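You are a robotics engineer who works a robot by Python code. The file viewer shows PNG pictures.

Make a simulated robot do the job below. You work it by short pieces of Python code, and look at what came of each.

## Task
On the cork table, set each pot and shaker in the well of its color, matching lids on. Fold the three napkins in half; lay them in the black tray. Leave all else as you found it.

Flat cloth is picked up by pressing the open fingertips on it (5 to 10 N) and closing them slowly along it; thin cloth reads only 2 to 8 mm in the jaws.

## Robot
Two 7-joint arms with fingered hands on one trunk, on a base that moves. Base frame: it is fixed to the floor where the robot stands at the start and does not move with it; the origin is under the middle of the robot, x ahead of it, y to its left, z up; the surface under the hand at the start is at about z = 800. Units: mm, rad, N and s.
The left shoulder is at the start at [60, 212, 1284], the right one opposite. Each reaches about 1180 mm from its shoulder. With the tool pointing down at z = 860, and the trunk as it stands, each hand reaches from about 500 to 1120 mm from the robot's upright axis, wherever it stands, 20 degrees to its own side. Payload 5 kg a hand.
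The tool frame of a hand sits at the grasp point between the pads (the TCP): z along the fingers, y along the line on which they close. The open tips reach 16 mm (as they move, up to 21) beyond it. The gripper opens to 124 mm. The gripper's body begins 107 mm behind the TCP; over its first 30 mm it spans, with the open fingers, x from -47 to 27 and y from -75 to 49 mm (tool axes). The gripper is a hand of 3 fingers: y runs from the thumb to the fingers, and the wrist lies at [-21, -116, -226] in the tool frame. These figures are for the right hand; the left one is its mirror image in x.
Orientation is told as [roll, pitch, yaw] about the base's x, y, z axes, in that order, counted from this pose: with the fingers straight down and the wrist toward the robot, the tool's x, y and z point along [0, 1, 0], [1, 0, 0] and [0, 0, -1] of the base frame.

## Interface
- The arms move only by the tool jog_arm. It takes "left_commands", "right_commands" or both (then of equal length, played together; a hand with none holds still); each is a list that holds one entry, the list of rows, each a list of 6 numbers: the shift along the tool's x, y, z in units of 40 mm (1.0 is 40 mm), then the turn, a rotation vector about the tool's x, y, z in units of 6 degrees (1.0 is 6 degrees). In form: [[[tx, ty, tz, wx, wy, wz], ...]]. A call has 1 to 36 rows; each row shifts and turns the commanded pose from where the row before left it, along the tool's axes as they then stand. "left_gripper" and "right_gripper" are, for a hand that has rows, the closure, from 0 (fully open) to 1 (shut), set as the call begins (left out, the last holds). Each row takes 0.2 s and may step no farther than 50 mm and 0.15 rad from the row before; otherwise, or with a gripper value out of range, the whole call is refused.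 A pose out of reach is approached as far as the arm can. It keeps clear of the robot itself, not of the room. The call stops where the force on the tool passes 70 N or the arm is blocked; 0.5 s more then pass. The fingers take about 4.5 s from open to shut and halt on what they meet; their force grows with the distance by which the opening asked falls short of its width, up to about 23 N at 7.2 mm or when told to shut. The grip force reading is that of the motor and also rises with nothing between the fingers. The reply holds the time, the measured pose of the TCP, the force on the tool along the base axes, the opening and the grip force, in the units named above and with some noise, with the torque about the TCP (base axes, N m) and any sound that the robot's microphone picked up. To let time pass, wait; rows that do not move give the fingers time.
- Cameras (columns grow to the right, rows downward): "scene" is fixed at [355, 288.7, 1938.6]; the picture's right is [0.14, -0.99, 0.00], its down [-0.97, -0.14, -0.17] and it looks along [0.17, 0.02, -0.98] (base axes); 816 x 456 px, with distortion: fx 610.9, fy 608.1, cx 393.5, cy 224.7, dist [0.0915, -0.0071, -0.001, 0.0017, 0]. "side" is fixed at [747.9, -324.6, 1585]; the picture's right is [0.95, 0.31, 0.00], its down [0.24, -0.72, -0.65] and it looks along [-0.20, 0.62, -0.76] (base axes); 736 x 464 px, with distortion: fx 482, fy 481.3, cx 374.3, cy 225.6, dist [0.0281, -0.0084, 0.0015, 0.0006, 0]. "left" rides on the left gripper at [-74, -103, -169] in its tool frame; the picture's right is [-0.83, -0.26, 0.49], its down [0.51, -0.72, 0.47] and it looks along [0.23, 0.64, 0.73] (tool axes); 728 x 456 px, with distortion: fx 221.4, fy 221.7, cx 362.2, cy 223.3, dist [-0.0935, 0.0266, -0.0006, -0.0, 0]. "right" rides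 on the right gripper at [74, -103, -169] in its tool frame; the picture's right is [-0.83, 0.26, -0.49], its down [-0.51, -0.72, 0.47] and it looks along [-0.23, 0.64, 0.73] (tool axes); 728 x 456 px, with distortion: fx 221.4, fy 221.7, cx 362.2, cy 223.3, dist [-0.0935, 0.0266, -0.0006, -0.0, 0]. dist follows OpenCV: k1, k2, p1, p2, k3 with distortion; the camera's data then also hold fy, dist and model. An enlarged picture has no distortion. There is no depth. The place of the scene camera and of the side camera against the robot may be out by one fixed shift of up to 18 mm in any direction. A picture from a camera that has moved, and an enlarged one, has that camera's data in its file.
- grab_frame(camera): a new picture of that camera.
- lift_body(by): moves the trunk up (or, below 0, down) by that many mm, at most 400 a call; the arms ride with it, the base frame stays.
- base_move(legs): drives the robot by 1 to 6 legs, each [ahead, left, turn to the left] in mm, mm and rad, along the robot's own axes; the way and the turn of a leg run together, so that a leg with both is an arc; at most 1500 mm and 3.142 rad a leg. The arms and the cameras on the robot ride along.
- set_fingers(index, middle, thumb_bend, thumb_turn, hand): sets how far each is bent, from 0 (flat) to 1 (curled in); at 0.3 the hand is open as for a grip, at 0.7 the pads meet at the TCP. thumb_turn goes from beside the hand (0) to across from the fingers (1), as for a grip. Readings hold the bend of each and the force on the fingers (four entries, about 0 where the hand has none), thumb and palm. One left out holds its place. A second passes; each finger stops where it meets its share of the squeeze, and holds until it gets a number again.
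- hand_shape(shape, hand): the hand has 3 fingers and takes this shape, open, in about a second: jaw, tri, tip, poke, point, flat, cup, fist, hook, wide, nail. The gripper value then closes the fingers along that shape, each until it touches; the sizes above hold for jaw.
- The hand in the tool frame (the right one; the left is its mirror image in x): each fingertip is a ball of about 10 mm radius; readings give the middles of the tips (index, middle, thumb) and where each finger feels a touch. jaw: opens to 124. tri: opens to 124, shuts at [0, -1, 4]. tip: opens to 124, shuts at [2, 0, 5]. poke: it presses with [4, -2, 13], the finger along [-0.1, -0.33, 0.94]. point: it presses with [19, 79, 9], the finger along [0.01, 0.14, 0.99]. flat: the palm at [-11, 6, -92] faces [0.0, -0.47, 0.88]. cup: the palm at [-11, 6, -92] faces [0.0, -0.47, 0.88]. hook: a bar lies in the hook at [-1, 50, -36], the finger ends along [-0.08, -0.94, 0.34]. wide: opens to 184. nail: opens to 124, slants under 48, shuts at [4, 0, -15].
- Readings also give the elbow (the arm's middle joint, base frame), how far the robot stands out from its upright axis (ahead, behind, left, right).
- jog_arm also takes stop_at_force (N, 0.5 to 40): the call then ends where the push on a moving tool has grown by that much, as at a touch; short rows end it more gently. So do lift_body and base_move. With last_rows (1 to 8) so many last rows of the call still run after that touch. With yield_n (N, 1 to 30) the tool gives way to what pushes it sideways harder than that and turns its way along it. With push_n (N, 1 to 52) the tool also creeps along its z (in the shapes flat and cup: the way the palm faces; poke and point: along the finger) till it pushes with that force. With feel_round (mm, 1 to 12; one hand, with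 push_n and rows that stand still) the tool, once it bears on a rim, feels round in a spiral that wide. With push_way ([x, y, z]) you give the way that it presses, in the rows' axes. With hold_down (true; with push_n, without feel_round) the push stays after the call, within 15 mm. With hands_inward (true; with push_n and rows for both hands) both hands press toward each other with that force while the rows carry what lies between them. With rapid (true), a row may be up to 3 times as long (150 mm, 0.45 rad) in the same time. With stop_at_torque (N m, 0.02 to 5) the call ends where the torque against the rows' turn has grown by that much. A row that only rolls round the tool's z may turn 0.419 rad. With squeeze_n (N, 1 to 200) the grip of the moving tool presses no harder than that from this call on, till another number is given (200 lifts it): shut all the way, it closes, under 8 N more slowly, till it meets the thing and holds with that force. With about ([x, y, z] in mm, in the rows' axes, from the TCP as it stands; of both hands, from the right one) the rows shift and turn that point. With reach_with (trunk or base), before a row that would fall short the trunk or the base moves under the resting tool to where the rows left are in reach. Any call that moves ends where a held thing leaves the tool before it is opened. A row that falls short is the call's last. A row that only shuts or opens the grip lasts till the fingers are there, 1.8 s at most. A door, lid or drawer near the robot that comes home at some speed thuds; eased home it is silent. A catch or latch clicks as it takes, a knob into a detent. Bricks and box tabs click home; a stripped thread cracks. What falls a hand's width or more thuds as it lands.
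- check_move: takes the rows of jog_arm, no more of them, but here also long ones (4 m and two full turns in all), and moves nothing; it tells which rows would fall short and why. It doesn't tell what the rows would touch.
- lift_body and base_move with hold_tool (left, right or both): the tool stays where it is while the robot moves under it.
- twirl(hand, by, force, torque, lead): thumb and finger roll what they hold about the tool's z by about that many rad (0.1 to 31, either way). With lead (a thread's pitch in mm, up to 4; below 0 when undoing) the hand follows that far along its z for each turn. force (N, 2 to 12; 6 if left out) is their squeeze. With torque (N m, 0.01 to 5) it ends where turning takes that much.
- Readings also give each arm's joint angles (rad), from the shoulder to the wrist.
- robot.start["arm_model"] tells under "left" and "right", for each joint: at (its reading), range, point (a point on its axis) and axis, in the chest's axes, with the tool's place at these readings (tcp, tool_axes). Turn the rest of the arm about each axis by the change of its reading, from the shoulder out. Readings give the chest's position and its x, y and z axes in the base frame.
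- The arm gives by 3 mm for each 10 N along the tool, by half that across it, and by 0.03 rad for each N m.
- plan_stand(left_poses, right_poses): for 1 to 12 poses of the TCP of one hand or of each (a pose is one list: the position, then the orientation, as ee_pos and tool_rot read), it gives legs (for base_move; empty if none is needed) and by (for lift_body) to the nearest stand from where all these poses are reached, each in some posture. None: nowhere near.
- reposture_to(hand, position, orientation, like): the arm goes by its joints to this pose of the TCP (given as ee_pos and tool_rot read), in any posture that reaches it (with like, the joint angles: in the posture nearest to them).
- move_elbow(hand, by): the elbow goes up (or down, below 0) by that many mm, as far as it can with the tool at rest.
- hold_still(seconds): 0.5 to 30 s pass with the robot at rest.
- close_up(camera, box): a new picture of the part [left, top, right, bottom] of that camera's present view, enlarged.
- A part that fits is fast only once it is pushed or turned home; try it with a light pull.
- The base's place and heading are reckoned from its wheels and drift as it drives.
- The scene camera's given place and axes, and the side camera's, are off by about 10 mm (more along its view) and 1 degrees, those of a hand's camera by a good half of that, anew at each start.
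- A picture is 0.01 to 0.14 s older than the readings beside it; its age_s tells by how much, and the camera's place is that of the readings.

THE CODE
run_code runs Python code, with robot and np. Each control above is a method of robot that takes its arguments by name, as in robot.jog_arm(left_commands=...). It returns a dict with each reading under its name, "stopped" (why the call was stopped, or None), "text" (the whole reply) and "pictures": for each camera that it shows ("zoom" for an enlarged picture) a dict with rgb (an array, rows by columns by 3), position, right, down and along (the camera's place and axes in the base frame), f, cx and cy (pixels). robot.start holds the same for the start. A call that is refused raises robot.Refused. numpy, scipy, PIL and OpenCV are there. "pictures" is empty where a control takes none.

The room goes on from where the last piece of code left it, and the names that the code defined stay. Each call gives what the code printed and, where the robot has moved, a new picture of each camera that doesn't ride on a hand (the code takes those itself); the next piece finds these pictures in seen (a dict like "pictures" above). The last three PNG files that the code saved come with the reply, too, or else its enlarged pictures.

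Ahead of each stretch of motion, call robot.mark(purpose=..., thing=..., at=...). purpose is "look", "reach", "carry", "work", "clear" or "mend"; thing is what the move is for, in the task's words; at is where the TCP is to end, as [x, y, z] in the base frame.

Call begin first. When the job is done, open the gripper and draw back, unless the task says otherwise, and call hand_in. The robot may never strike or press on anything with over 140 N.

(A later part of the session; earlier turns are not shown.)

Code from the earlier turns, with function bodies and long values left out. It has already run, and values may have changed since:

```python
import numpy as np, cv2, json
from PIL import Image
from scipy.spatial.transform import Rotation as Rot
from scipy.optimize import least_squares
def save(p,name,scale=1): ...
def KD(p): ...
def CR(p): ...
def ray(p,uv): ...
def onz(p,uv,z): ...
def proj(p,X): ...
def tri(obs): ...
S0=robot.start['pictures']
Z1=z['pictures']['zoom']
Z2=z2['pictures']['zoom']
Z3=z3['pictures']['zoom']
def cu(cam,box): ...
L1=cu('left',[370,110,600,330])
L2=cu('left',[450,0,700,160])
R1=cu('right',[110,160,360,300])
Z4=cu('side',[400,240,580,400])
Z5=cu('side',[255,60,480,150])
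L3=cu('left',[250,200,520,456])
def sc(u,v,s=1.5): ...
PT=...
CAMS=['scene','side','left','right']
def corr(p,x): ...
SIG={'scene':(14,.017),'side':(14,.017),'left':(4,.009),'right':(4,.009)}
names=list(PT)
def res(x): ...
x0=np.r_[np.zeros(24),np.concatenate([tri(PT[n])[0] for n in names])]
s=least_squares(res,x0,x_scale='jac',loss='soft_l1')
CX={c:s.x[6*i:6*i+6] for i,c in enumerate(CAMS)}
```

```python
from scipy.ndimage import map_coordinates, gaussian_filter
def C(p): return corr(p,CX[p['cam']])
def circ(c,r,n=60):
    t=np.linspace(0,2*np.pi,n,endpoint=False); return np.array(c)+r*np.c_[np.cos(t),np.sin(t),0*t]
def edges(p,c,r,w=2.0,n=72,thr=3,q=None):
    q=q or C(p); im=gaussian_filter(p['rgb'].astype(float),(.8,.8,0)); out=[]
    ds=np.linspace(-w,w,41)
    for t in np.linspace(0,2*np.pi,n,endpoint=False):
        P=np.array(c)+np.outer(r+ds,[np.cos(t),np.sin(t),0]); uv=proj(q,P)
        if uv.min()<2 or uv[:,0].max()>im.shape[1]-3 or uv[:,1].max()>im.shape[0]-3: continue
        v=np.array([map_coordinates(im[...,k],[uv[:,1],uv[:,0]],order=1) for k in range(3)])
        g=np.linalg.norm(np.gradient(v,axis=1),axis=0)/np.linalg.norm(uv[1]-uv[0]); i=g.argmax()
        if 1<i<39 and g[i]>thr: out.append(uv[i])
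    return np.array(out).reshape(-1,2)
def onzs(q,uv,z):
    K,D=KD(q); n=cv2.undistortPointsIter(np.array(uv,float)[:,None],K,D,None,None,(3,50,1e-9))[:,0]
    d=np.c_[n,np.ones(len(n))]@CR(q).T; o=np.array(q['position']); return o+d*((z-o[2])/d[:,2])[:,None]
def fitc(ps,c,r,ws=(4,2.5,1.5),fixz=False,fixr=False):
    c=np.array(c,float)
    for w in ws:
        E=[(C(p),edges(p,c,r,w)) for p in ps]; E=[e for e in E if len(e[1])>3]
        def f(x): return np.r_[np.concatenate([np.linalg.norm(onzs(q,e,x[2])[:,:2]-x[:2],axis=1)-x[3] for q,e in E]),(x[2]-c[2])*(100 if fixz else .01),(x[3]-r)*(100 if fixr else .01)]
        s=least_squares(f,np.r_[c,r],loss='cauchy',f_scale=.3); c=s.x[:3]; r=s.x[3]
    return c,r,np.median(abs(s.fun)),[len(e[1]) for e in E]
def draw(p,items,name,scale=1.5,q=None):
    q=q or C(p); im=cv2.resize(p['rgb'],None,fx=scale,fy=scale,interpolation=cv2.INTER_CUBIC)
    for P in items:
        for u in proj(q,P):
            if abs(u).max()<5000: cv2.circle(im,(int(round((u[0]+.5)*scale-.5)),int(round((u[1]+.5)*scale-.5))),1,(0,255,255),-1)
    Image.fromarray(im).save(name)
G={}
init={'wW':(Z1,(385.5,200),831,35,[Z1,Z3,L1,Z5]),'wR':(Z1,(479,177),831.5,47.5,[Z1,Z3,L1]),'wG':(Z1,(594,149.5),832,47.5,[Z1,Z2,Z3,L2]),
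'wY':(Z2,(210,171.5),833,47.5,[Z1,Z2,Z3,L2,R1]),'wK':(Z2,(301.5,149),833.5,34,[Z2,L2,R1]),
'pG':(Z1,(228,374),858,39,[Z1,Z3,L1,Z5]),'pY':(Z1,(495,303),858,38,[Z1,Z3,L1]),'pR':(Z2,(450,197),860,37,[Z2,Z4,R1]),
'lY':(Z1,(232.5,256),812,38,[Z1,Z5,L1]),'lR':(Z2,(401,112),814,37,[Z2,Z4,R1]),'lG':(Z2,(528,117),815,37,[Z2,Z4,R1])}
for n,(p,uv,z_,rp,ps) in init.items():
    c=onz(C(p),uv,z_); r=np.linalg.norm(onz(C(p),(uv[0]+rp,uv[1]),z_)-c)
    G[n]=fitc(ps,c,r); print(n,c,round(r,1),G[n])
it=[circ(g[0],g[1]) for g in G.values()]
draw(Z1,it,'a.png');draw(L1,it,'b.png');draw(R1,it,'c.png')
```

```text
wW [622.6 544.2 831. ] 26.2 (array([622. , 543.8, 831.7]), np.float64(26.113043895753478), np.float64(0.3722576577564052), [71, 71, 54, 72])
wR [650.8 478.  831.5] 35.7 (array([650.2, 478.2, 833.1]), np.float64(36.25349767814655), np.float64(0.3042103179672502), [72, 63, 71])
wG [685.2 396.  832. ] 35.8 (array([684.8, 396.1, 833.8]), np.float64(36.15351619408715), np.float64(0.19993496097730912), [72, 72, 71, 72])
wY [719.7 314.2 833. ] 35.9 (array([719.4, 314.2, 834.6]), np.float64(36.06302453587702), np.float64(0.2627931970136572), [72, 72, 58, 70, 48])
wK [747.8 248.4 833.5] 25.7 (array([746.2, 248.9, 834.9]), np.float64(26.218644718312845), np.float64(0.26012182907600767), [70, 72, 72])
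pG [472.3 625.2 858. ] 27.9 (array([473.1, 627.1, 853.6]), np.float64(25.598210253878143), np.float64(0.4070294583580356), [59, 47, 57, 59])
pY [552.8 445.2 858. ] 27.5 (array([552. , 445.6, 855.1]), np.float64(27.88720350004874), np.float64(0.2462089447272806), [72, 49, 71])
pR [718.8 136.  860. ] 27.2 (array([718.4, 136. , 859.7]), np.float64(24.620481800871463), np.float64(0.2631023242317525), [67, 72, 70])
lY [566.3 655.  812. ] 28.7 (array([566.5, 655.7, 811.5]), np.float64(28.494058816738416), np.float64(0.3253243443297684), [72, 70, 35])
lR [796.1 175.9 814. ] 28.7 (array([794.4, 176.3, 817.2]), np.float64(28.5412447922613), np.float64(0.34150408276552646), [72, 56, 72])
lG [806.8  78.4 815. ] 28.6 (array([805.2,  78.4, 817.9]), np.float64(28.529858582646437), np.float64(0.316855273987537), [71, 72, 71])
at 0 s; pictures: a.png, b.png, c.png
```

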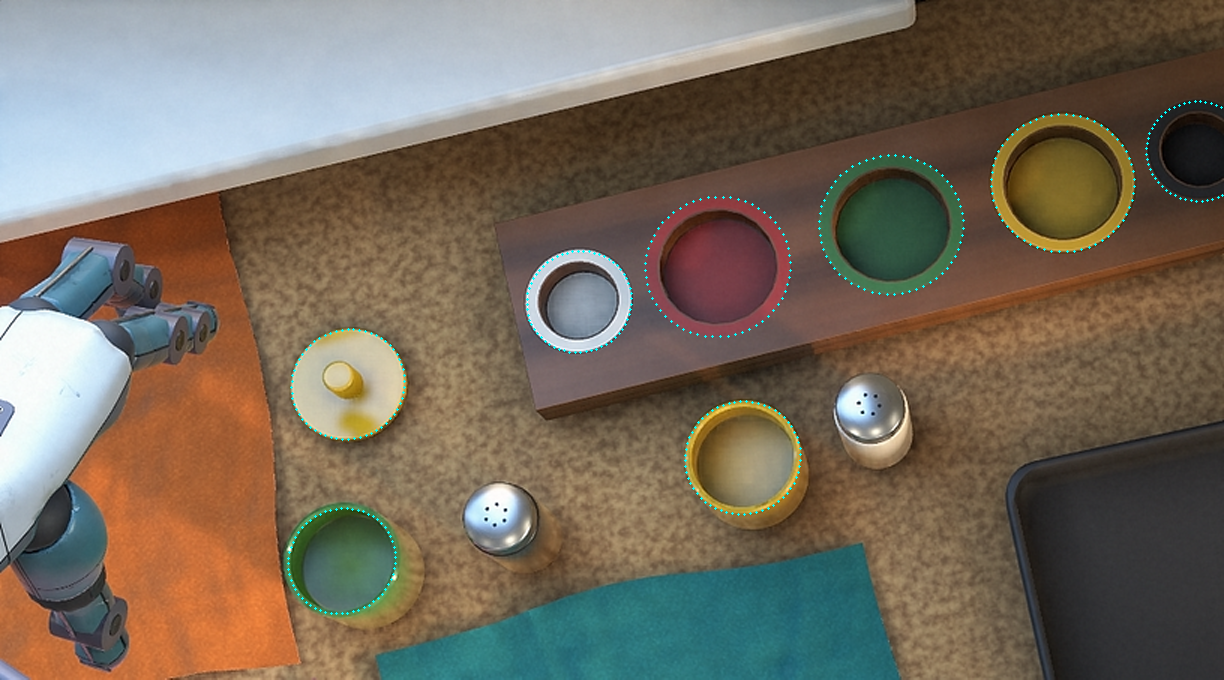

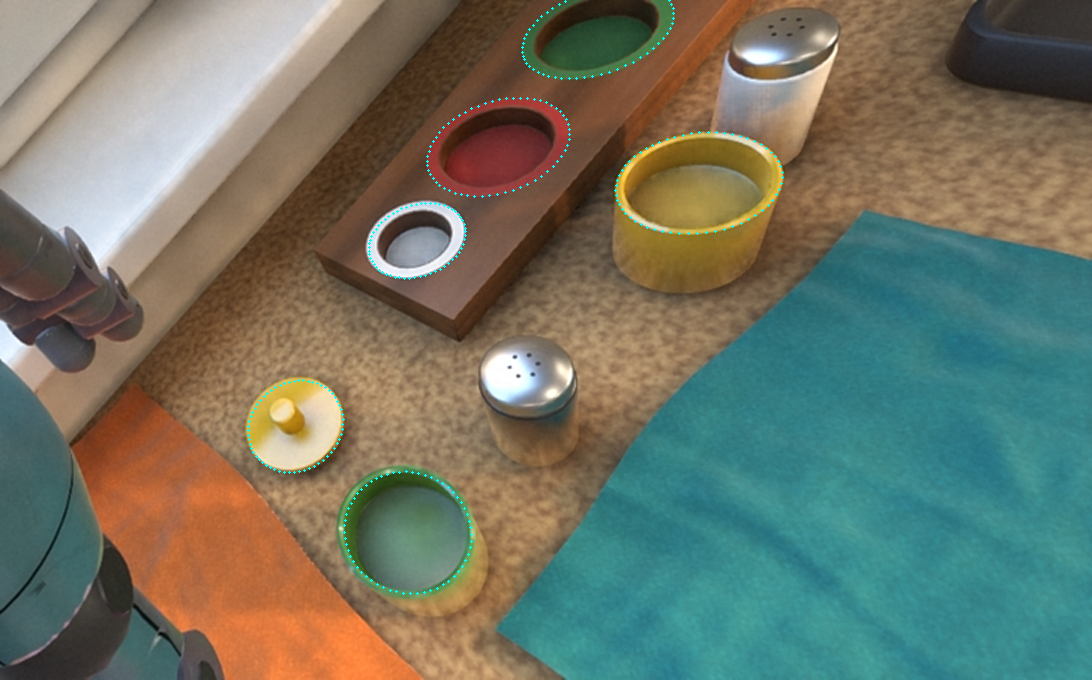

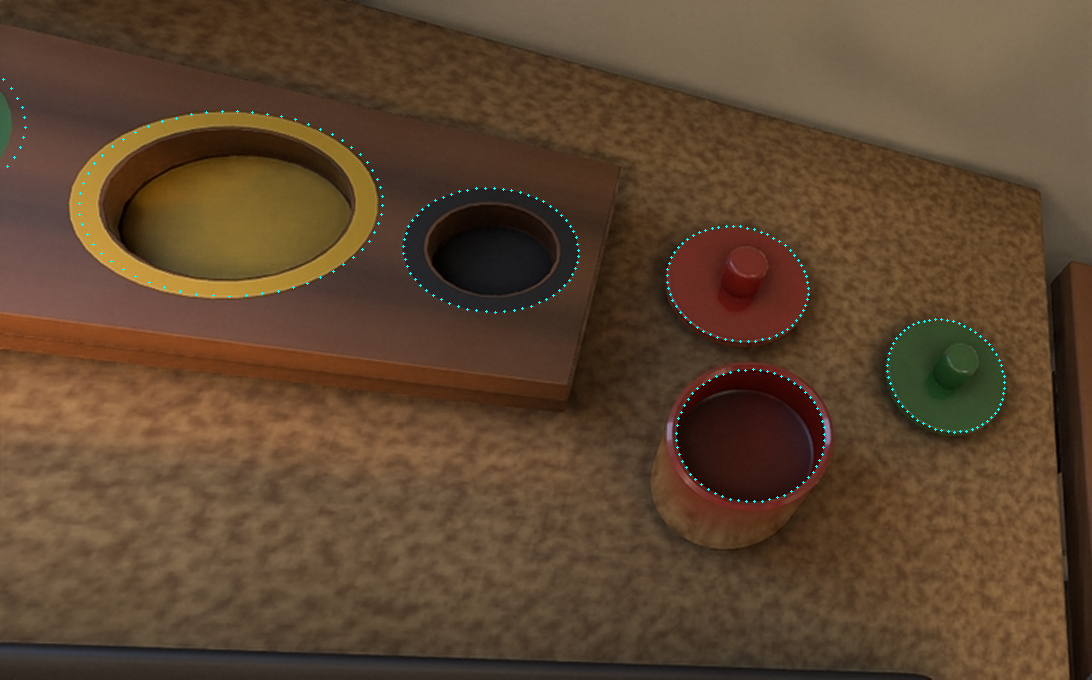

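```python
def corr(p,x):
    q=dict(p); R=CR(p); R2=R@Rot.from_rotvec(x[3:6]).as_matrix()
    q['position']=np.array(p['position'])+R@x[:3]; q['right'],q['down'],q['along']=R2.T
    if len(x)>6:
        q['fy']=p.get('fy',p['f'])*(1+x[6]); q['f']=p['f']*(1+x[6])
    return q
# per picture edge sets from single view fits (so they lock on the true edges)
EC={}
rad0={'wW':26.1,'wK':26.1,'wR':36.1,'wG':36.1,'wY':36.1,'lY':28.5,'lR':28.5,'lG':28.5}
for n in rad0:
    EC[n]=[]
    for p in init[n][4]:
        c,r,e,_=fitc([p],G[n][0],rad0[n],ws=(3.5,2,1.2),fixz=True)
        E=edges(p,c,r,1.0,n=36); 
        d=abs(np.linalg.norm(onzs(C(p),E,c[2])[:,:2]-c[:2],axis=1)-r)
        EC[n].append((p,E[d<.8])); print(n,p['cam'],c,round(r,2),round(e,2),(d<.8).sum())
cn=list(EC)
def unpack(x):
    cx={c:x[7*i:7*i+7] for i,c in enumerate(CAMS)}; k=28
    P={n:x[k+3*j:k+3*j+3] for j,n in enumerate(names)}; k+=3*len(names)
    Cc={n:x[k+4*j:k+4*j+4] for j,n in enumerate(cn)}; return cx,P,Cc
def res2(x):
    cx,P,Cc=unpack(x); r=[]
    for c in CAMS: r+=list(cx[c][:3]/SIG[c][0])+list(cx[c][3:6]/SIG[c][1])+[cx[c][6]/.003]
    for n in names:
        for p,uv in PT[n]: r+=list((proj(corr(p,cx[p['cam']]),P[n])[0]-uv)/0.8)
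    for n in cn:
        for p,E in EC[n]:
            if len(E)>5: r+=list((np.linalg.norm(onzs(corr(p,cx[p['cam']]),E,Cc[n][2])[:,:2]-Cc[n][:2],axis=1)-Cc[n][3])/.7)
    zs=np.array([Cc[n][2] for n in cn[:5]]); r+=list((zs-zs.mean())/.1)
    zs=np.array([Cc[n][2] for n in cn[5:]]); r+=list((zs-zs.mean())/.1)
    zs=np.array([P[n][2] for n in ['tFL','tFR','oNR','pFR','tNL','pNR']]); r+=list((zs-zs.mean())/1.5)
    return np.array(r)
x0=np.r_[np.concatenate([np.r_[CX[c][:6],0] for c in CAMS]),s.x[24:],np.concatenate([np.r_[G[n][0],rad0[n]] for n in cn])]
s2=least_squares(res2,x0,x_scale='jac',loss='soft_l1',max_nfev=40)
CX,PP,CC=unpack(s2.x)
for c in CAMS: print(c,CX[c][:3],np.round(np.degrees(CX[c][3:6]),2).tolist(),round(CX[c][6],4))
for n in names: print(n,PP[n],[np.round(proj(C(p),PP[n])[0]-uv,1).tolist() for p,uv in PT[n]])
for n in cn: print(n,CC[n])
it=[circ(g[:3],g[3]) for g in CC.values()]
draw(Z1,it,'a.png');draw(L2,it,'b.png');draw(R1,it,'c.png')
```

```text
wW scene [622.5 544.3 831.7] 26.35 0.11 36
wW side [621.6 543.6 831.7] 26.21 0.19 35
wW left [623.7 544.1 831.7] 26.72 0.13 36
wW side [621.8 543.6 831.7] 26.16 0.17 36
wK scene [747.4 248.7 834.9] 26.12 0.11 36
wK left [746.1 248.8 834.9] 26.2 0.25 35
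wK right [746.2 249.  834.9] 26.28 0.09 36
wR scene [650.2 478.4 833.1] 36.15 0.11 36
wR side [649.5 477.4 833.1] 35.91 0.2 33
wR left [650.4 478.2 833.1] 36.49 0.19 36
wG scene [685.  396.2 833.8] 36.09 0.13 36
wG scene [684.8 396.1 833.8] 36.08 0.11 36
wG side [684.  395.5 833.8] 35.88 0.17 36
wG left [684.7 396.  833.8] 36.33 0.2 34
wY scene [719.6 314.2 834.6] 36.09 0.11 36
wY scene [719.6 314.2 834.6] 36.07 0.11 36
wY side [718.7 313.8 834.6] 35.94 0.14 26
wY left [718.6 314.3 834.6] 36.31 0.28 35
wY right [718.  315.2 834.6] 36.31 0.1 36
lY scene [566.6 655.9 811.5] 28.52 0.11 34
lY side [565.9 655.4 811.5] 28.22 0.22 34
lY left [568.9 655.9 811.5] 28.98 0.17 36
lR scene [795.  176.3 817.2] 28.47 0.16 36
lR side [794.  176.6 817.2] 28.64 0.26 24
lR right [794.1 176.  817.2] 28.58 0.18 34
lG scene [805.9  79.  817.9] 28.52 0.17 36
lG side [805.1  78.3 817.9] 28.54 0.14 36
lG right [805.2  77.9 817.9] 28.53 0.23 33
scene [ 0.9 -6.1 -4.1] [-0.18, 0.72, -0.56] -0.0001
side [-6.4 -9.4  5.9] [0.14, 0.46, 0.48] 0.0
left [ 1.5 -5.7  2. ] [-0.7, -0.02, -0.16] 0.0005
right [-2.8  1.2 -2.7] [-0.03, -0.16, -0.08] -0.0006
A [650.7 588.2 838.8] [[-0.3, 0.9], [1.1, -0.2], [-1.3, -2.4], [-0.9, 1.1]]
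B [560.9 550.4 839.2] [[-0.0, 0.0], [-0.6, 0.7], [-1.3, -0.5], [-0.4, -0.0]]
C [800.5 238.1 838.7] [[-0.2, -1.6], [1.3, 0.2], [-0.6, -0.2], [0.1, 0.4]]
D [711.1 199.8 838.6] [[0.3, -3.3], [0.3, 0.2], [-0.3, 0.1]]
rk [790.4 177.  838.5] [[-0.3, 1.2], [-0.5, -0.3], [0.4, 0.1], [-0.0, 0.0]]
gk [801.   80.9 839.8] [[-0.7, -0.3], [0.4, -0.2], [-0.5, 0.2]]
yk [561.9 649.1 839.8] [[-0.4, -0.2], [-0.4, -0.6], [-1.7, 0.6]]
pep [500.8 549.  885.2] [[-0.4, -0.3], [0.3, 0.0], [0.0, 0.1]]
salt [579.7 385.8 884.2] [[1.3, -0.9], [0.0, 0.4], [-0.1, 0.1], [-0.9, -0.8]]
tFL [432.6 610.5 815.8] [[-0.1, 0.2], [-0.3, -0.2], [-0.3, 0.4]]
tFR [524.6 384.3 813.4] [[-0.4, -1.8], [0.6, 0.2]]
oNR [423.1 647.7 813.4] [[0.5, -0.4], [-0.3, 0.2], [-0.5, -0.3]]
pFR [417.3 637.9 815.3] [[-0.3, 0.1], [-0.1, 0.2], [0.4, 0.0]]
tabFR [946.8  77.2 810.2] [[0.9, -0.2], [-0.2, 0.9], [0.3, -0.3]]
tNL [202.6 520.8 814.2] [[0.6, 1.0], [0.3, -0.2]]
pNR [187.2 548.7 815. ] [[0.1, 1.1], [0.3, 0.1]]
wW [618.3 540.9 839.5  26. ]
wK [743.  249.  839.6  25.9]
wR [646.  476.2 839.5  35.7]
wG [680.6 395.  839.5  35.7]
wY [715.3 314.  839.5  35.7]
lY [562.7 649.7 822.4  28.1]
lR [790.2 177.  822.4  28.2]
lG [801.5  80.1 822.3  28.2]
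at 0 s; pictures: a.png, b.png, c.png
```

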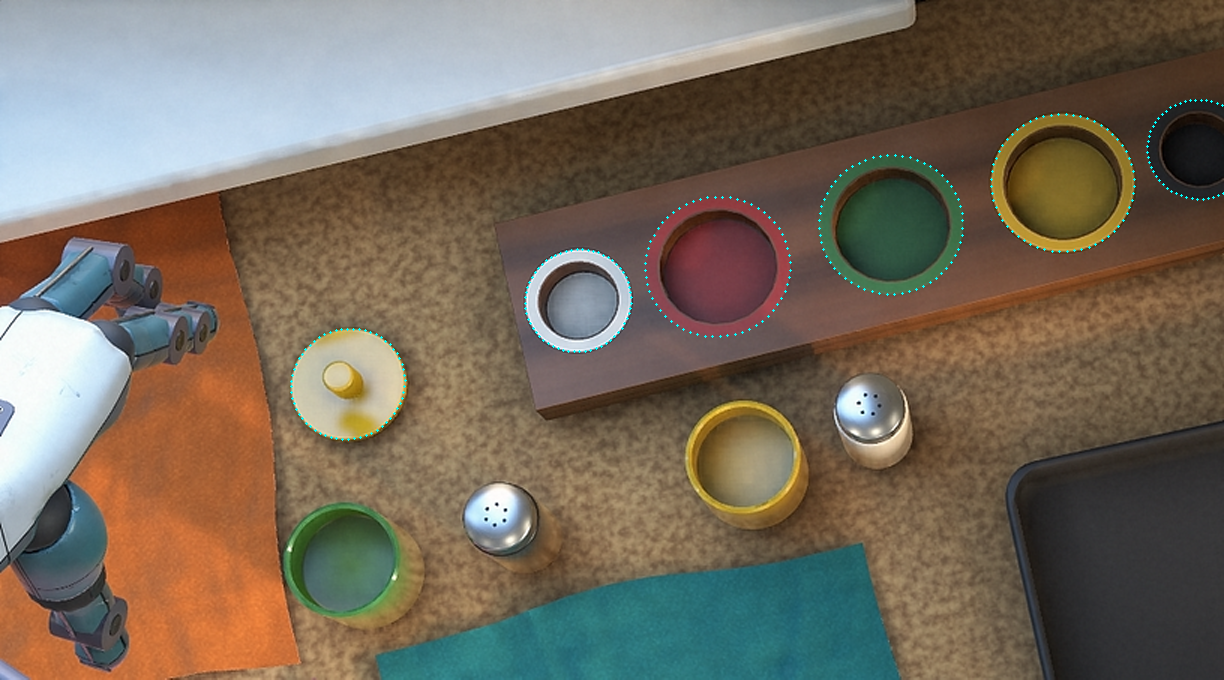

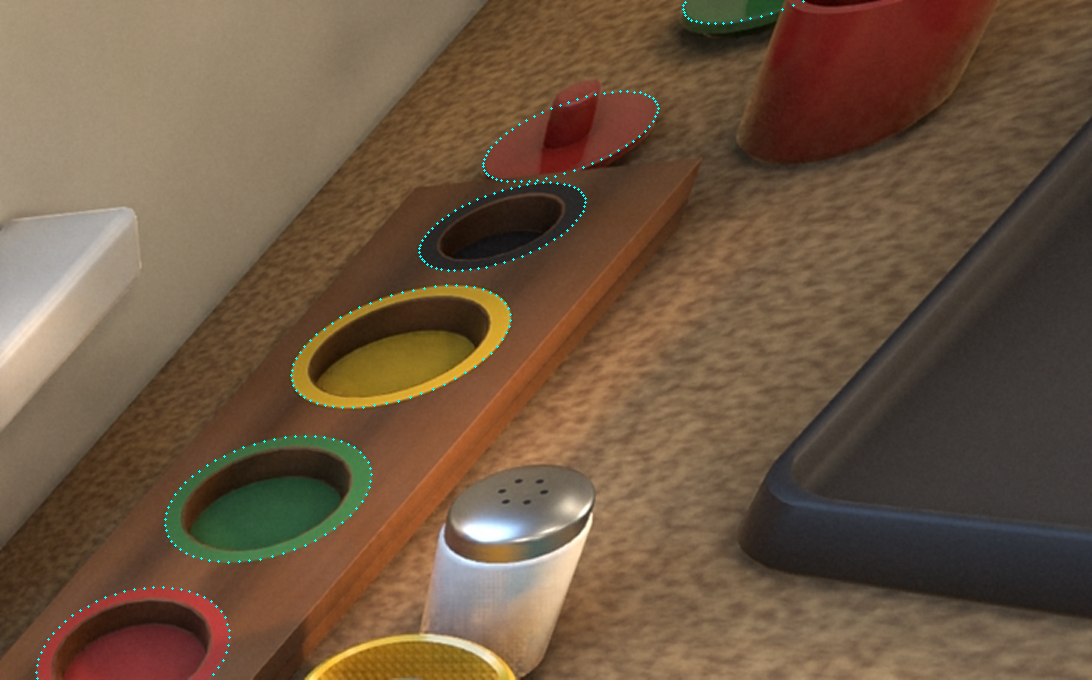

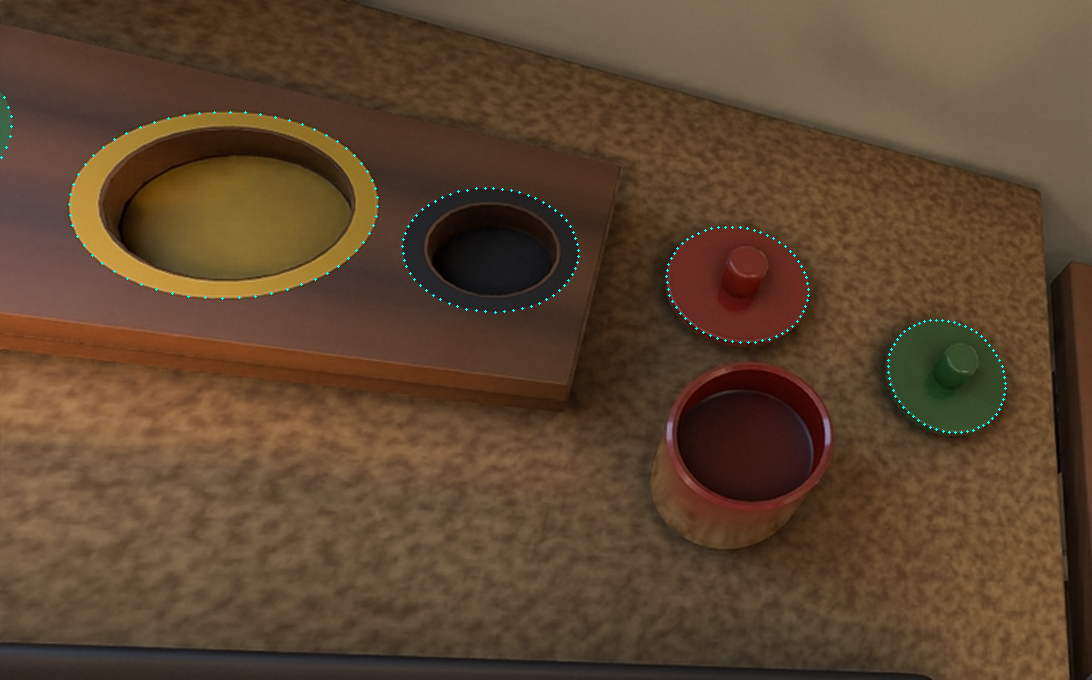

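```python
d=CC['wK'][:2]-CC['wW'][:2]; TH=np.arctan2(d[1],d[0])+np.pi/2
V=np.array([np.cos(TH),np.sin(TH),0]); U=np.array([-np.sin(TH),np.cos(TH),0]); EZ=np.array([0,0,1.])
print('heading',TH,np.degrees(TH))
def uv_(X): X=np.array(X); return np.stack([X@U,X@V,X[...,2]],-1)
def xyz(u,v,z): return u*U+v*V+z*EZ
for n in cn: print(n,uv_(CC[n][:3]))
for n in names: print(n,uv_(PP[n]))
# sill corner top/bottom
for n,o in {'sill top':[(Z1,(609,-2)),(Z3,(510,232)),(L2,sc(133,208))],'sill bot':[(Z1,(609,17)),(Z3,(503,259)),(L2,sc(141,268))]}.items():
    X,e=tri([(C(p),u) for p,u in o]); print(n,uv_(X),e)
def ortho(p,z,ur=(760,-360),vr=(960,330),s=1.3):
    us=np.arange(ur[0],ur[1],-1/s); vs=np.arange(vr[0],vr[1],-1/s)
    uu,vv=np.meshgrid(us,vs); P=uu[...,None]*U+vv[...,None]*V+z*EZ
    q=C(p); c=(P.reshape(-1,3)-q['position'])@CR(q); K,D=KD(q)
    x=c[:,0]/c[:,2];y=c[:,1]/c[:,2];r2=x*x+y*y;k=1+D[0]*r2+D[1]*r2*r2
    xd=x*k+2*D[2]*x*y+D[3]*(r2+2*x*x); yd=y*k+D[2]*(r2+2*y*y)+2*D[3]*x*y
    mx=(K[0,0]*xd+K[0,2]).reshape(uu.shape).astype('f4'); my=(K[1,1]*yd+K[1,2]).reshape(uu.shape).astype('f4')
    mx[(c[:,2]<=0).reshape(uu.shape)]=-10
    return cv2.remap(p['rgb'],mx,my,cv2.INTER_CUBIC)
def grid(im,ur,vr,s,step=50):
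    im=im.copy()
    for u in range(int(np.ceil(ur[1]/step))*step,int(ur[0]),step):
        x=int(round((ur[0]-u)*s)); cv2.putText(im,str(u),(x-12,12),0,.38,(255,255,0),1)
        for v in range(int(np.ceil(vr[1]/step))*step,int(vr[0]),step):
            y=int(round((vr[0]-v)*s)); cv2.drawMarker(im,(x,y),(255,255,255),cv2.MARKER_CROSS,5,1); cv2.putText(im,str(v),(0,y+4),0,.38,(255,255,0),1)
    return im
def osave(p,z,name,ur=(760,-360),vr=(960,330),s=1.3): save(grid(ortho(p,z,ur,vr,s),ur,vr,s),name)
osave(S0['scene'],812,'a.png')
for n in ['wW','wR','wY','wK']:
    ps=init[n][4]; c=CC[n][:3]; r0=CC[n][3]-6.3
    print(n,'inner',fitc(ps,c,r0,ws=(2,1.5),fixz=True))
    print(n,'floor',fitc(ps,c-[0,0,17],r0,ws=(2,1.5,1),fixr=True))
for n in ['pG','pY','pR']:
    p,u,_,_,ps=init[n]; c=onz(C(p),u,865); G[n]=fitc(ps,c,27.5,ws=(2,1.5,1),fixr=True); print(n,G[n],uv_(G[n][0]))
```

```text
heading 0.4037618724622738 23.133851220387704
wW [254.5 781.1 839.5]
wK [-63.  781.1 839.6]
wR [184.1 781.1 839.5]
wG [ 95.9 781.1 839.5]
wY [  7.7 781.1 839.5]
lY [376.3 772.7 822.4]
lR [-147.6  796.2  822.4]
lG [-241.2  768.5  822.3]
A [285.3 829.4 838.8]
B [285.8 732.1 839.2]
C [-95.5 829.7 838.7]
D [-95.6 732.4 838.6]
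rk [-147.8  796.4  838.5]
gk [-240.3  768.4  839.8]
yk [376.1 771.8 839.8]
pep [308.1 676.3 885.2]
salt [127.1 684.7 884.2]
tFL [391.5 637.7 815.8]
tFR [147.3 633.4 813.4]
oNR [429.3 643.6 813.4]
pFR [422.7 634.3 815.3]
tabFR [-301.   901.   810.2]
tNL [399.4 390.9 814.2]
pNR [431.  387.7 815. ]
sill top [ 63.6 852.3 938.2] [np.float64(1.7780913386016526), np.float64(1.422845947303735), np.float64(1.588264123279786)]
sill bot [ 63.2 850.9 912.7] [np.float64(1.0296490708953039), np.float64(0.7578550829110621), np.float64(0.7807574208565827)]
wW inner (array([618.3, 540.8, 839.5]), np.float64(19.866671680731667), np.float64(0.21406846765630938), [72, 72, 72, 72])
wW floor (array([617.4, 539.4, 825.4]), np.float64(19.70600460678322), np.float64(0.3928590570042019), [47, 42, 37, 37])
wR inner (array([645.9, 475.9, 839.5]), np.float64(29.016706440800974), np.float64(0.26590624901897186), [72, 72, 68])
wR floor (array([645.7, 476.1, 824.6]), np.float64(29.419876785248327), np.float64(0.38654859236274675), [30, 31, 38])
wY inner (array([715.3, 313.9, 839.5]), np.float64(29.72057937939547), np.float64(0.14823013706606503), [72, 72, 55, 72, 72])
wY floor (array([714. , 313.7, 824.5]), np.float64(29.416701075798986), np.float64(0.38297621538588267), [41, 38, 29, 23, 41])
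wK inner (array([742.8, 249. , 839.6]), np.float64(18.903507850581097), np.float64(0.14761160130610307), [72, 69, 72])
wK floor (array([742.1, 249.5, 824.4]), np.float64(19.57618217269537), np.float64(0.35363321438853923), [44, 29, 37])
pG (array([471.3, 622. , 865.3]), np.float64(27.497365044636542), np.float64(0.26737913582830686), [58, 28, 60, 34]) [386.8 677.7 865.3]
pY (array([549.2, 444. , 862.5]), np.float64(27.49835757487872), np.float64(0.20236606091067344), [72, 63, 72]) [192.5 679.5 862.5]
pR (array([715.9, 137.7, 862.6]), np.float64(27.498303128576346), np.float64(0.2416004875737574), [57, 67, 62]) [-154.6  712.4  862.6]
at 0 s; pictures: a.png
```

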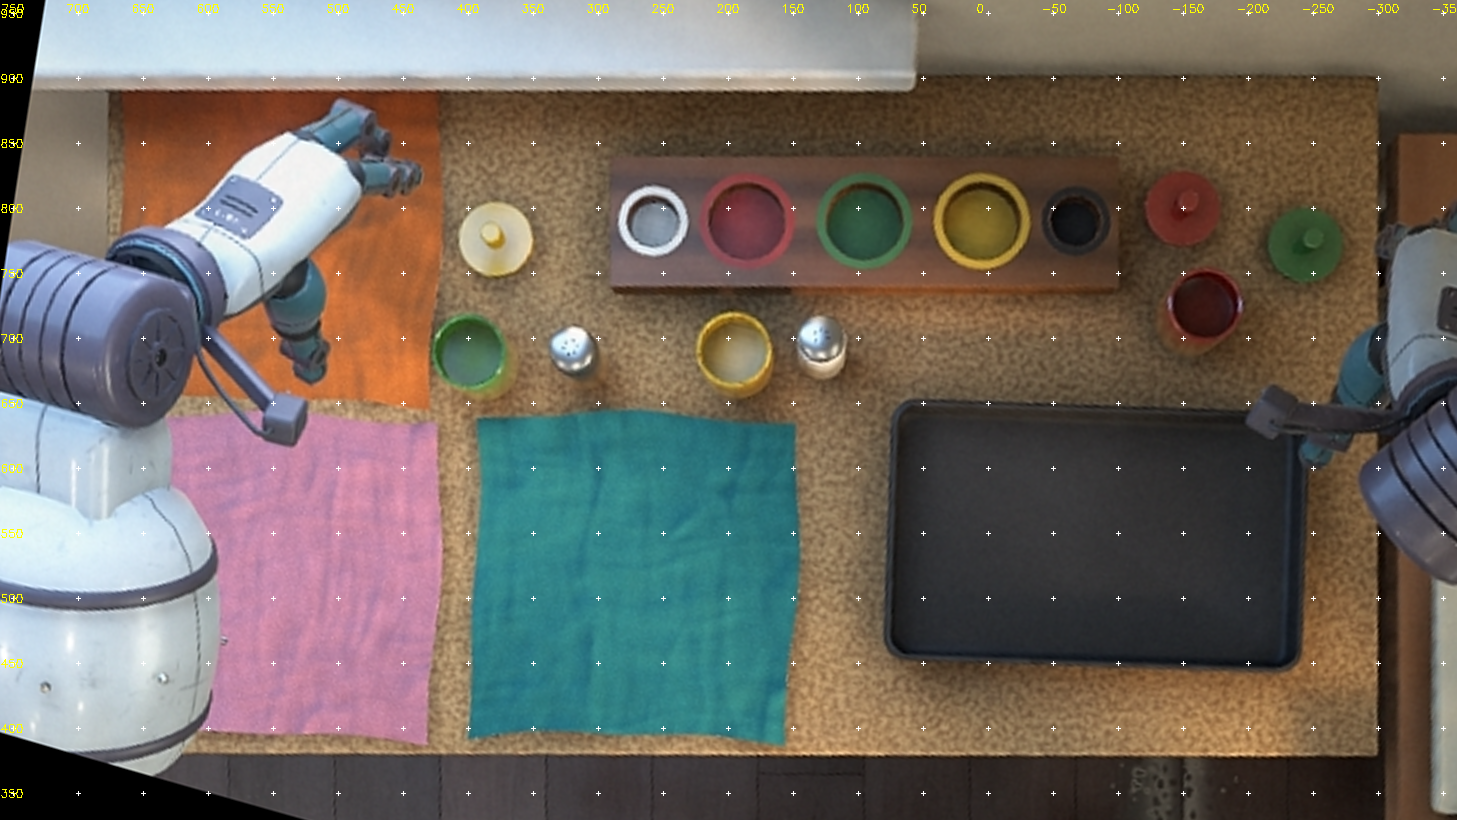

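```python
R0=np.array([[0,1,0],[1,0,0],[0,0,-1.]]).T
def Rm(rpy): return Rot.from_euler('xyz',rpy).as_matrix()@R0
def rpy_(R): return Rot.from_matrix(R@R0.T).as_euler('xyz')
def pose(r,h): return np.array(r[h+'_ee_pos'],float),Rm(r[h+'_tool_rot'])
st=robot.start
def ontoolx(p,uv,T,x):
    o,d=ray(C(p),uv); o=T[1].T@(o-T[0]); d=T[1].T@d; return o+d*(x-o[0])/d[0]
TL=pose(st,'left');TR=pose(st,'right')
for n,uv,x in [('iPIP',(802,92),-24),('iDIP',(821,151),-21),('itip',(838,178),-9.3),('mPIP',(869,58),4),('mDIP',(866,128),5),('thIP',(562,85),-12),('thtip',(556,120),0)]:
    print('L',n,ontoolx(Z5,sc(*uv),TL,x))
for n,uv,x in [('mMCP',(390,140),-25),('mPIP',(472,286),-30),('mDIP',(461,345),-27),('mtip',(432,350),-16),('thIP',(44,172),-12),('thtip',(20,192),0)]:
    print('R',n,ontoolx(Z4,sc(*uv),TR,x))
ZA=cu('scene',[90,135,200,280]); ZB=cu('side',[350,0,460,85]); ZC=cu('side',[340,200,500,340])
for p,c in [(ZA,'scene'),(ZB,'side'),(ZC,'side')]: p['cam']=c
def sph(c,r=10,n=30,q=None):
    a=np.array(c)-q['position']; a/=np.linalg.norm(a); e=np.cross(a,[0,0,1.]); e/=np.linalg.norm(e); f=np.cross(a,e)
    t=np.linspace(0,2*np.pi,n,endpoint=False); return c+r*(np.outer(np.cos(t),e)+np.outer(np.sin(t),f))
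def tips(r,h):
    T=pose(r,h); return np.array(r[h+'_fingertips'])@T[1].T+T[0]
for p,nm in [(ZA,'a.png'),(ZB,'b.png'),(ZC,'c.png')]:
    draw(p,[sph(t,q=C(p)) for h in ('left','right') for t in tips(st,h)],nm)
```

```text
L iPIP [-24.   48.7 -53.9]
L iDIP [-21.   59.1 -24.6]
L itip [-9.3 65.9 -5.2]
L mPIP [  4.   72.6 -59.8]
L mDIP [  5.   74.2 -24.6]
L thIP [-12.  -69.9 -30.5]
L thtip [  0.  -77.1  -4.6]
R mMCP [ -25.    37.7 -119.9]
R mPIP [-30.   69.5 -67. ]
R mDIP [-27.   71.5 -28.9]
R mtip [-16.   64.1  -3.2]
R thIP [-12.  -66.1 -39.9]
R thtip [  0.  -78.4  -5.6]
at 0 s; pictures: a.png, b.png, c.png
```

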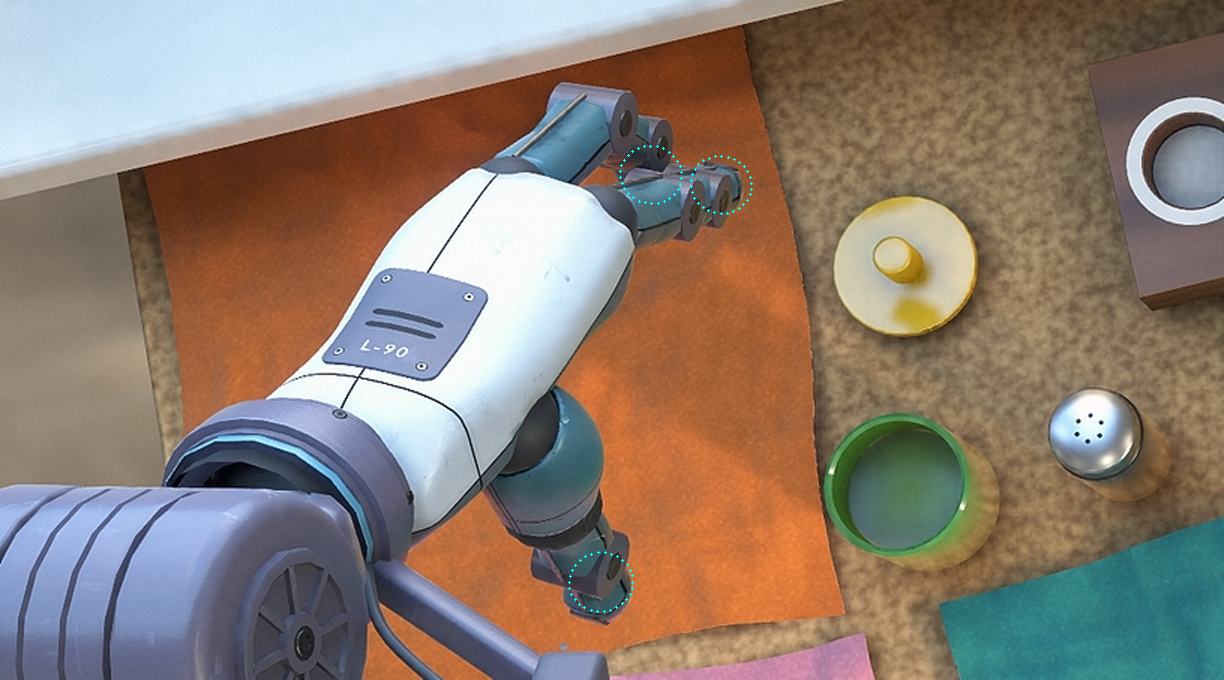

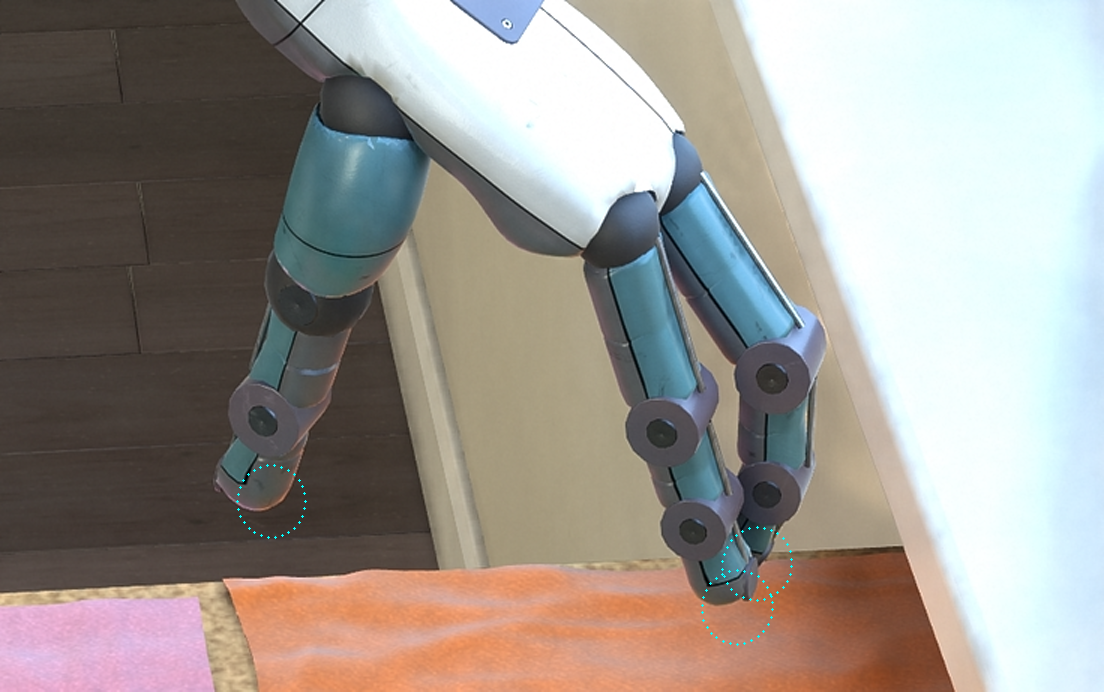

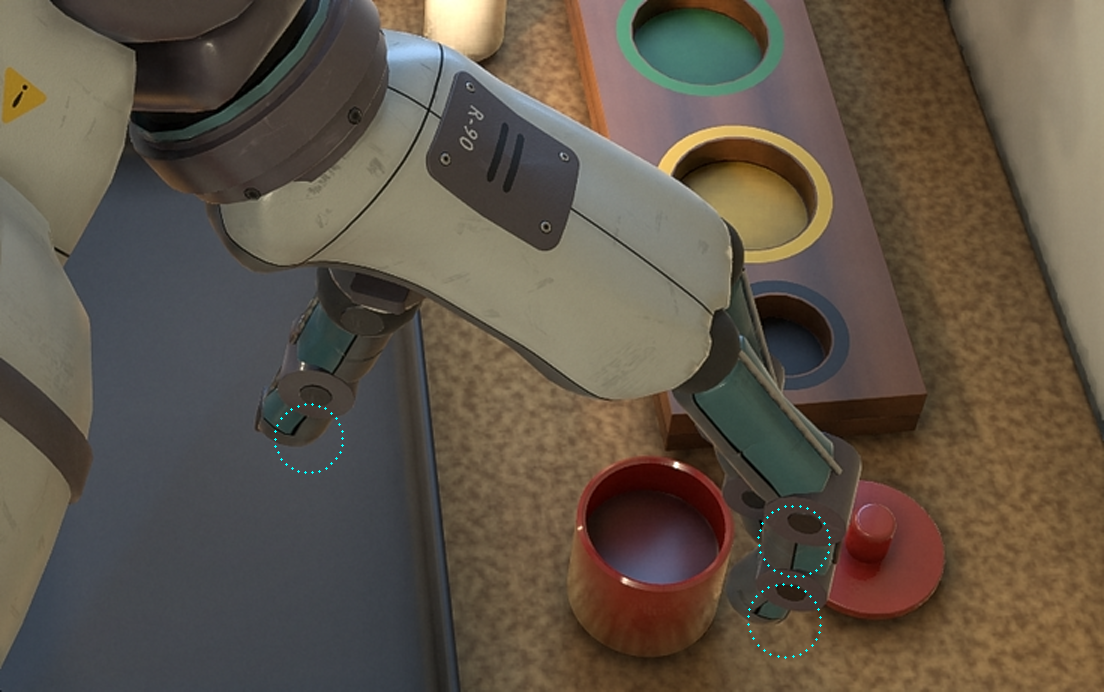

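```python
tl=tips(st,'left');tr=tips(st,'right')
FT=[(ZB,sc(258,477),tl[2],0),(ZB,sc(720,569),tl[0],0),(ZA,sc(713,190),tl[0],0),(ZA,sc(601,592),tl[2],0),(ZC,sc(296,412),tr[2],1),(ZC,sc(765,588),tr[1],1)]
n2=len(s2.x)
def res3(x):
    r=list(res2(x[:n2])); cx,_,_=unpack(x[:n2]); off=x[n2:].reshape(2,3)
    for p,uv,X,k in FT:
        o,d=ray(corr(p,cx[p['cam']]),uv); e=X+off[k]-o; r+=list((e-d*(e@d))/1.5)
    r+=list(off.ravel()/2.0)
    return np.array(r)
s3=least_squares(res3,np.r_[s2.x,np.zeros(6)],x_scale='jac',loss='soft_l1',f_scale=2,max_nfev=40)
CX,PP,CC=unpack(s3.x[:n2]); print(s3.x[n2:])
for c in CAMS: print(c,CX[c][:3],np.round(np.degrees(CX[c][3:6]),2).tolist(),round(CX[c][6],4))
for n in names: print(n,PP[n],uv_(PP[n]))
for n in cn: print(n,CC[n],uv_(CC[n][:3]))
AM=st['arm_model']
def fk(h,q,ch):
    m=AM[h]; R=np.eye(3); t=np.zeros(3); pts=[]
    for i in range(7):
        p=np.array(m['point'][i]); a=np.array(m['axis'][i]); a=a/np.linalg.norm(a)
        pts.append(R@p+t)
        Ri=Rot.from_rotvec(a*(q[i]-m['at'][i])).as_matrix(); t=t+R@(p-Ri@p); R=R@Ri
    P=R@np.array(m['tcp'])+t; Rt=R@np.array(m['tool_axes']).T
    cp,cR=ch; return cR@P+cp,cR@Rt,np.array(pts)@cR.T+cp
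def chest(r): return np.array(r['chest position']),np.array(r['chest axes']).T
for h in ('left','right'):
    P,R,pts=fk(h,st[h+'_joint angles'],chest(st)); print(h,P,np.round(rpy_(R),3).tolist(),pts[3],pts[5])
def ik(h,P,R,q0,ch,w=.02):
    rg=np.array(AM[h]['range']); q0=np.clip(np.array(q0,float),rg[:,0]+.03,rg[:,1]-.03)
    def f(q):
        p,r,_=fk(h,q,ch); return np.r_[(p-P)/100,Rot.from_matrix(r@R.T).as_rotvec()*2,(q-q0)*w]
    s=least_squares(f,q0,bounds=(rg[:,0]+.02,rg[:,1]-.02)); return s.x,np.linalg.norm(s.fun[:6])*100,fk(h,s.x,ch)[2]
for h,tg,yaws in [('left','wG',[-40,0,23,50,65]),('left','wW',[-40,0,23,50,65]),('left','wK',[-40,0,23,50]),('right','wR',[-20,0,50,85]),('right','wG',[-20,0,50,85]),('right','lG',[-20,0,50,85])]:
    for y in yaws:
        q,e,pts=ik(h,np.r_[CC[tg][:2],860],Rm([0,0,np.radians(y)]),st[h+'_joint angles'],chest(st)); print(h,tg,y,np.round(q,2).tolist(),round(e,1),'elbow',pts[3])
```

```text
[-0.4  0.6  2.3 -1.1 -0.2 -0.2]
scene [ 1.6 -9.1 -7.2] [-0.24, 0.75, -0.45] -0.0002
side [-4.3 -2.2  0.1] [0.13, 0.51, 0.59] 0.0001
left [ 1.3 -3.4  8.1] [-0.64, 0.03, -0.07] 0.0009
right [-2.3  2.4  3.7] [-0.11, -0.05, -0.0] 0.0003
A [655.9 590.4 829.5] [285.3 835.1 829.5]
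B [565.2 552.1 830.3] [285.7 736.6 830.3]
C [806.8 235.9 829.7] [-100.   834.6  829.7]
D [716.2 197.4 829.6] [-99.9 736.1 829.6]
rk [796.5 174.1 829.5] [-152.9  800.8  829.5]
gk [807.   76.9 830.9] [-246.3  772.4  830.9]
yk [566.6 652.1 830.7] [377.  777.2 830.7]
pep [504.4 550.9 876.8] [308.4 680.3 876.8]
salt [583.8 385.7 875.9] [125.4 688.4 875.9]
tFL [435.5 613.3 806.6] [392.8 641.5 806.6]
tFR [527.9 384.3 804.2] [146.  636.4 804.2]
oNR [426.  650.8 804.2] [431.1 647.5 804.2]
pFR [420.1 641.  806.1] [424.4 638.1 806.1]
tabFR [954.4  72.8 801. ] [-308.   906.2  801. ]
tNL [202.8 523.1 805.1] [401.3 392.  805.1]
pNR [187.3 551.2 806. ] [433.3 388.8 806. ]
wW [623.2 542.5 830.5  26.3] [254.  786.2 830.5]
wK [748.7 247.  830.6  26.2] [-67.  785.6 830.6]
wR [651.1 476.9 830.6  36.1] [182.8 786.1 830.6]
wG [685.9 394.8 830.6  36.1] [ 93.6 785.9 830.6]
wY [720.8 312.8 830.6  36.1] [  4.4 785.7 830.6]
lY [567.2 652.5 813.2  28.4] [377.2 778.  813.2]
lR [796.2 174.1 813.2  28.6] [-152.7  800.6  813.2]
lG [807.5  76.1 813.2  28.6] [-247.2  772.4  813.2]
left [484.2 682.6 969. ] [-0.004, -0.001, -0.003] [ -30.   606.9 1026.9] [ 368.2  705.4 1194.2]
right [688.4  52.8 996.7] [0.004, 0.002, 0.002] [ 469.7 -383.4 1102.1] [ 573.    30.3 1222.3]
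left wG -40 [0.68, 0.65, 0.03, 1.75, 1.03, -1.45, -0.55] 0.0 elbow [197.7 501.  926.4]
left wG 0 [0.6, 0.54, 0.05, 1.93, 0.51, -1.46, 0.14] 0.0 elbow [175.5 458.4 888.6]
left wG 23 [0.62, 0.43, 0.04, 1.97, 0.17, -1.59, 0.45] 0.0 elbow [188.1 411.4 866.5]
left wG 50 [0.68, 0.33, -0.02, 1.94, -0.16, -1.78, 0.8] 0.1 elbow [217.9 366.8 857.8]
left wG 65 [0.72, 0.3, -0.05, 1.89, -0.3, -1.9, 0.99] 0.1 elbow [239.3 350.  860.5]
left wW -40 [0.5, 0.82, 0.23, 1.66, 1.26, -1.42, -0.75] 0.0 elbow [125.6 568.3 969.4]
left wW 0 [0.38, 0.76, 0.27, 1.88, 0.79, -1.31, 0.03] 0.0 elbow [ 87.9 549.3 943.8]
left wW 23 [0.42, 0.64, 0.26, 1.95, 0.45, -1.45, 0.38] 0.0 elbow [102.7 506.3 907.3]
left wW 50 [0.51, 0.53, 0.21, 1.96, 0.09, -1.67, 0.74] 0.0 elbow [139.4 460.2 880.9]
left wW 65 [0.57, 0.49, 0.17, 1.93, -0.07, -1.8, 0.93] 0.1 elbow [164.5 442.2 875.9]
left wK -40 [0.84, 0.42, -0.14, 1.71, 0.8, -1.49, -0.43] 0.0 elbow [276.4 404.3 901. ]
left wK 0 [0.76, 0.3, -0.13, 1.86, 0.25, -1.53, 0.2] 0.0 elbow [255.7 347.5 867. ]
left wK 23 [0.77, 0.21, -0.15, 1.86, -0.07, -1.64, 0.52] 0.1 elbow [262.4 304.2 858.4]
left wK 50 [0.82, 0.13, -0.2, 1.79, -0.36, -1.82, 0.89] 0.1 elbow [286.3 268.4 864.2]
right wR -20 [1.57, -0.38, -1.57, 1.1, 0.54, -1.55, 1.83] 37.8 elbow [ 456.5   -0.3 1115.2]
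right wR 0 [1.57, -0.38, -1.57, 1.08, 0.52, -1.43, 1.53] 13.0 elbow [ 456.8   -0.3 1116. ]
right wR 50 [1.49, -0.27, -1.4, 1.13, 0.7, -1.06, 0.54] 0.0 elbow [ 462.5  -48.8 1079.3]
right wR 85 [1.43, -0.33, -1.18, 0.94, 1.07, -1.07, -0.41] 0.1 elbow [ 446.2  -26.6 1067.1]
right wG -20 [1.48, -0.36, -1.4, 1.06, 0.35, -1.69, 1.64] 0.0 elbow [ 446.   -11.1 1081. ]
right wG 0 [1.48, -0.26, -1.41, 1.2, 0.39, -1.52, 1.39] 0.0 elbow [ 462.2  -56.1 1073.2]
right wG 50 [1.49, -0.11, -1.37, 1.27, 0.75, -1.06, 0.5] 0.0 elbow [ 481.5 -125.5 1071. ]
right wG 85 [1.42, -0.17, -1.15, 1.08, 1.11, -1.11, -0.45] 0.1 elbow [ 464.5  -97.9 1051.8]
right lG -20 [1.46, 0.24, -1.28, 1.48, 0.42, -1.6, 1.45] 0.0 elbow [ 477.5 -291.5 1060.9]
right lG 0 [1.46, 0.32, -1.28, 1.53, 0.5, -1.37, 1.16] 0.0 elbow [ 471.2 -329.  1065.8]
right lG 50 [1.44, 0.38, -1.17, 1.44, 1.02, -1.02, 0.06] 0.1 elbow [ 458.9 -359.9 1061.8]
right lG 85 [1.37, 0.24, -0.9, 1.19, 1.3, -1.29, -0.83] 0.1 elbow [ 460.6 -296.6 1033.4]
at 0 s; pictures: none, as the robot has not moved
```

```python
from scipy.spatial.transform import Slerp
from scipy.interpolate import CubicSpline, PchipInterpolator
def torows(P0,R0_,path):
    rows=[];P=np.array(P0,float);R=R0_
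    for p,r in path:
        rows.append(list(R.T@(p-P)/40)+list(Rot.from_matrix(R.T@r).as_rotvec()/np.radians(6))); P=np.array(p,float);R=r
    return [[float(a) for a in w] for w in rows]
def RY(deg,pitch=0,roll=0):  # heading (base, deg), pitch>0: fingers lean away from the wrist side
    return Rot.from_euler('z',deg,degrees=True).as_matrix()@Rot.from_euler('y',-pitch,degrees=True).as_matrix()@Rot.from_euler('x',roll,degrees=True).as_matrix()@R0
def chk(h,poses,start):
    r=robot.check_move(**{h+'_commands':[torows(*start,poses)]}); return r
for y in [-10,0,30,60,85]:
    r=chk('right',[(np.array([721,135,900.]),RY(y)),(np.array([721,135,840.]),RY(y)),(np.array([721,135,900.]),RY(y)),(np.array([651,477,890.]),RY(y)),(np.array([651,477,850.]),RY(y))],TR); print(y,r['text'])
print(r.keys())
for y in [25,50]:
    r=chk('left',[(np.array([552,445,920.]),RY(y)),(np.array([552,445,840.]),RY(y)),(np.array([552,445,900.]),RY(y)),(np.array([721,313,890.]),RY(y)),(np.array([721,313,850.]),RY(y)),(np.array([749,247,870.]),RY(y))],TL); print(y,r['text'])
```

```text
-10 right hand would fall short: row 4, 5 (row 4: joint 2 at its end (1 is at the shoulder); short by 30.0 mm and 0.0 rad; no clear posture reaches the last pose from here; it does with the base 71.0 mm ahead and 71.0 to the left; it does with the tool turned by [0.209, 0.157, 0.0] rad about the base axes; with reach_with the robot looks for a place from which the rows are in reach)
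right fingertips at the last pose, as now bent (base frame): [[722.0, 473.0, 846.0], [719.0, 449.0, 845.0], [580.0, 489.0, 848.0]]
0 right hand would fall short: row 4, 5 (row 4: joint 2 at its end (1 is at the shoulder); short by 8.0 mm and 0.0 rad; the last pose is in reach with the trunk moved by -100.0 mm; with reach_with the robot looks for a place from which the rows are in reach)
right fingertips at the last pose, as now bent (base frame): [[722.0, 486.0, 846.0], [723.0, 461.0, 845.0], [579.0, 477.0, 848.0]]
30 every row is in reach
right fingertips at the last pose, as now bent (base frame): [[708.0, 520.0, 846.0], [721.0, 499.0, 845.0], [589.0, 441.0, 848.0]]
60 every row is in reach
right fingertips at the last pose, as now bent (base frame): [[679.0, 543.0, 846.0], [701.0, 531.0, 845.0], [615.0, 415.0, 848.0]]
85 every row is in reach
right fingertips at the last pose, as now bent (base frame): [[648.0, 548.0, 846.0], [673.0, 547.0, 845.0], [645.0, 405.0, 848.0]]
dict_keys(['stopped', 'text', 'every row is in reach', 'right fingertips at the last pose, as now bent (base frame)', 'pictures'])
25 every row is in reach
left fingertips at the last pose, as now bent (base frame): [[817.0, 269.0, 866.0], [807.0, 292.0, 865.0], [684.0, 217.0, 868.0]]
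50 every row is in reach
left fingertips at the last pose, as now bent (base frame): [[802.0, 296.0, 866.0], [782.0, 312.0, 865.0], [703.0, 192.0, 868.0]]
at 0 s; pictures: scene, side
```

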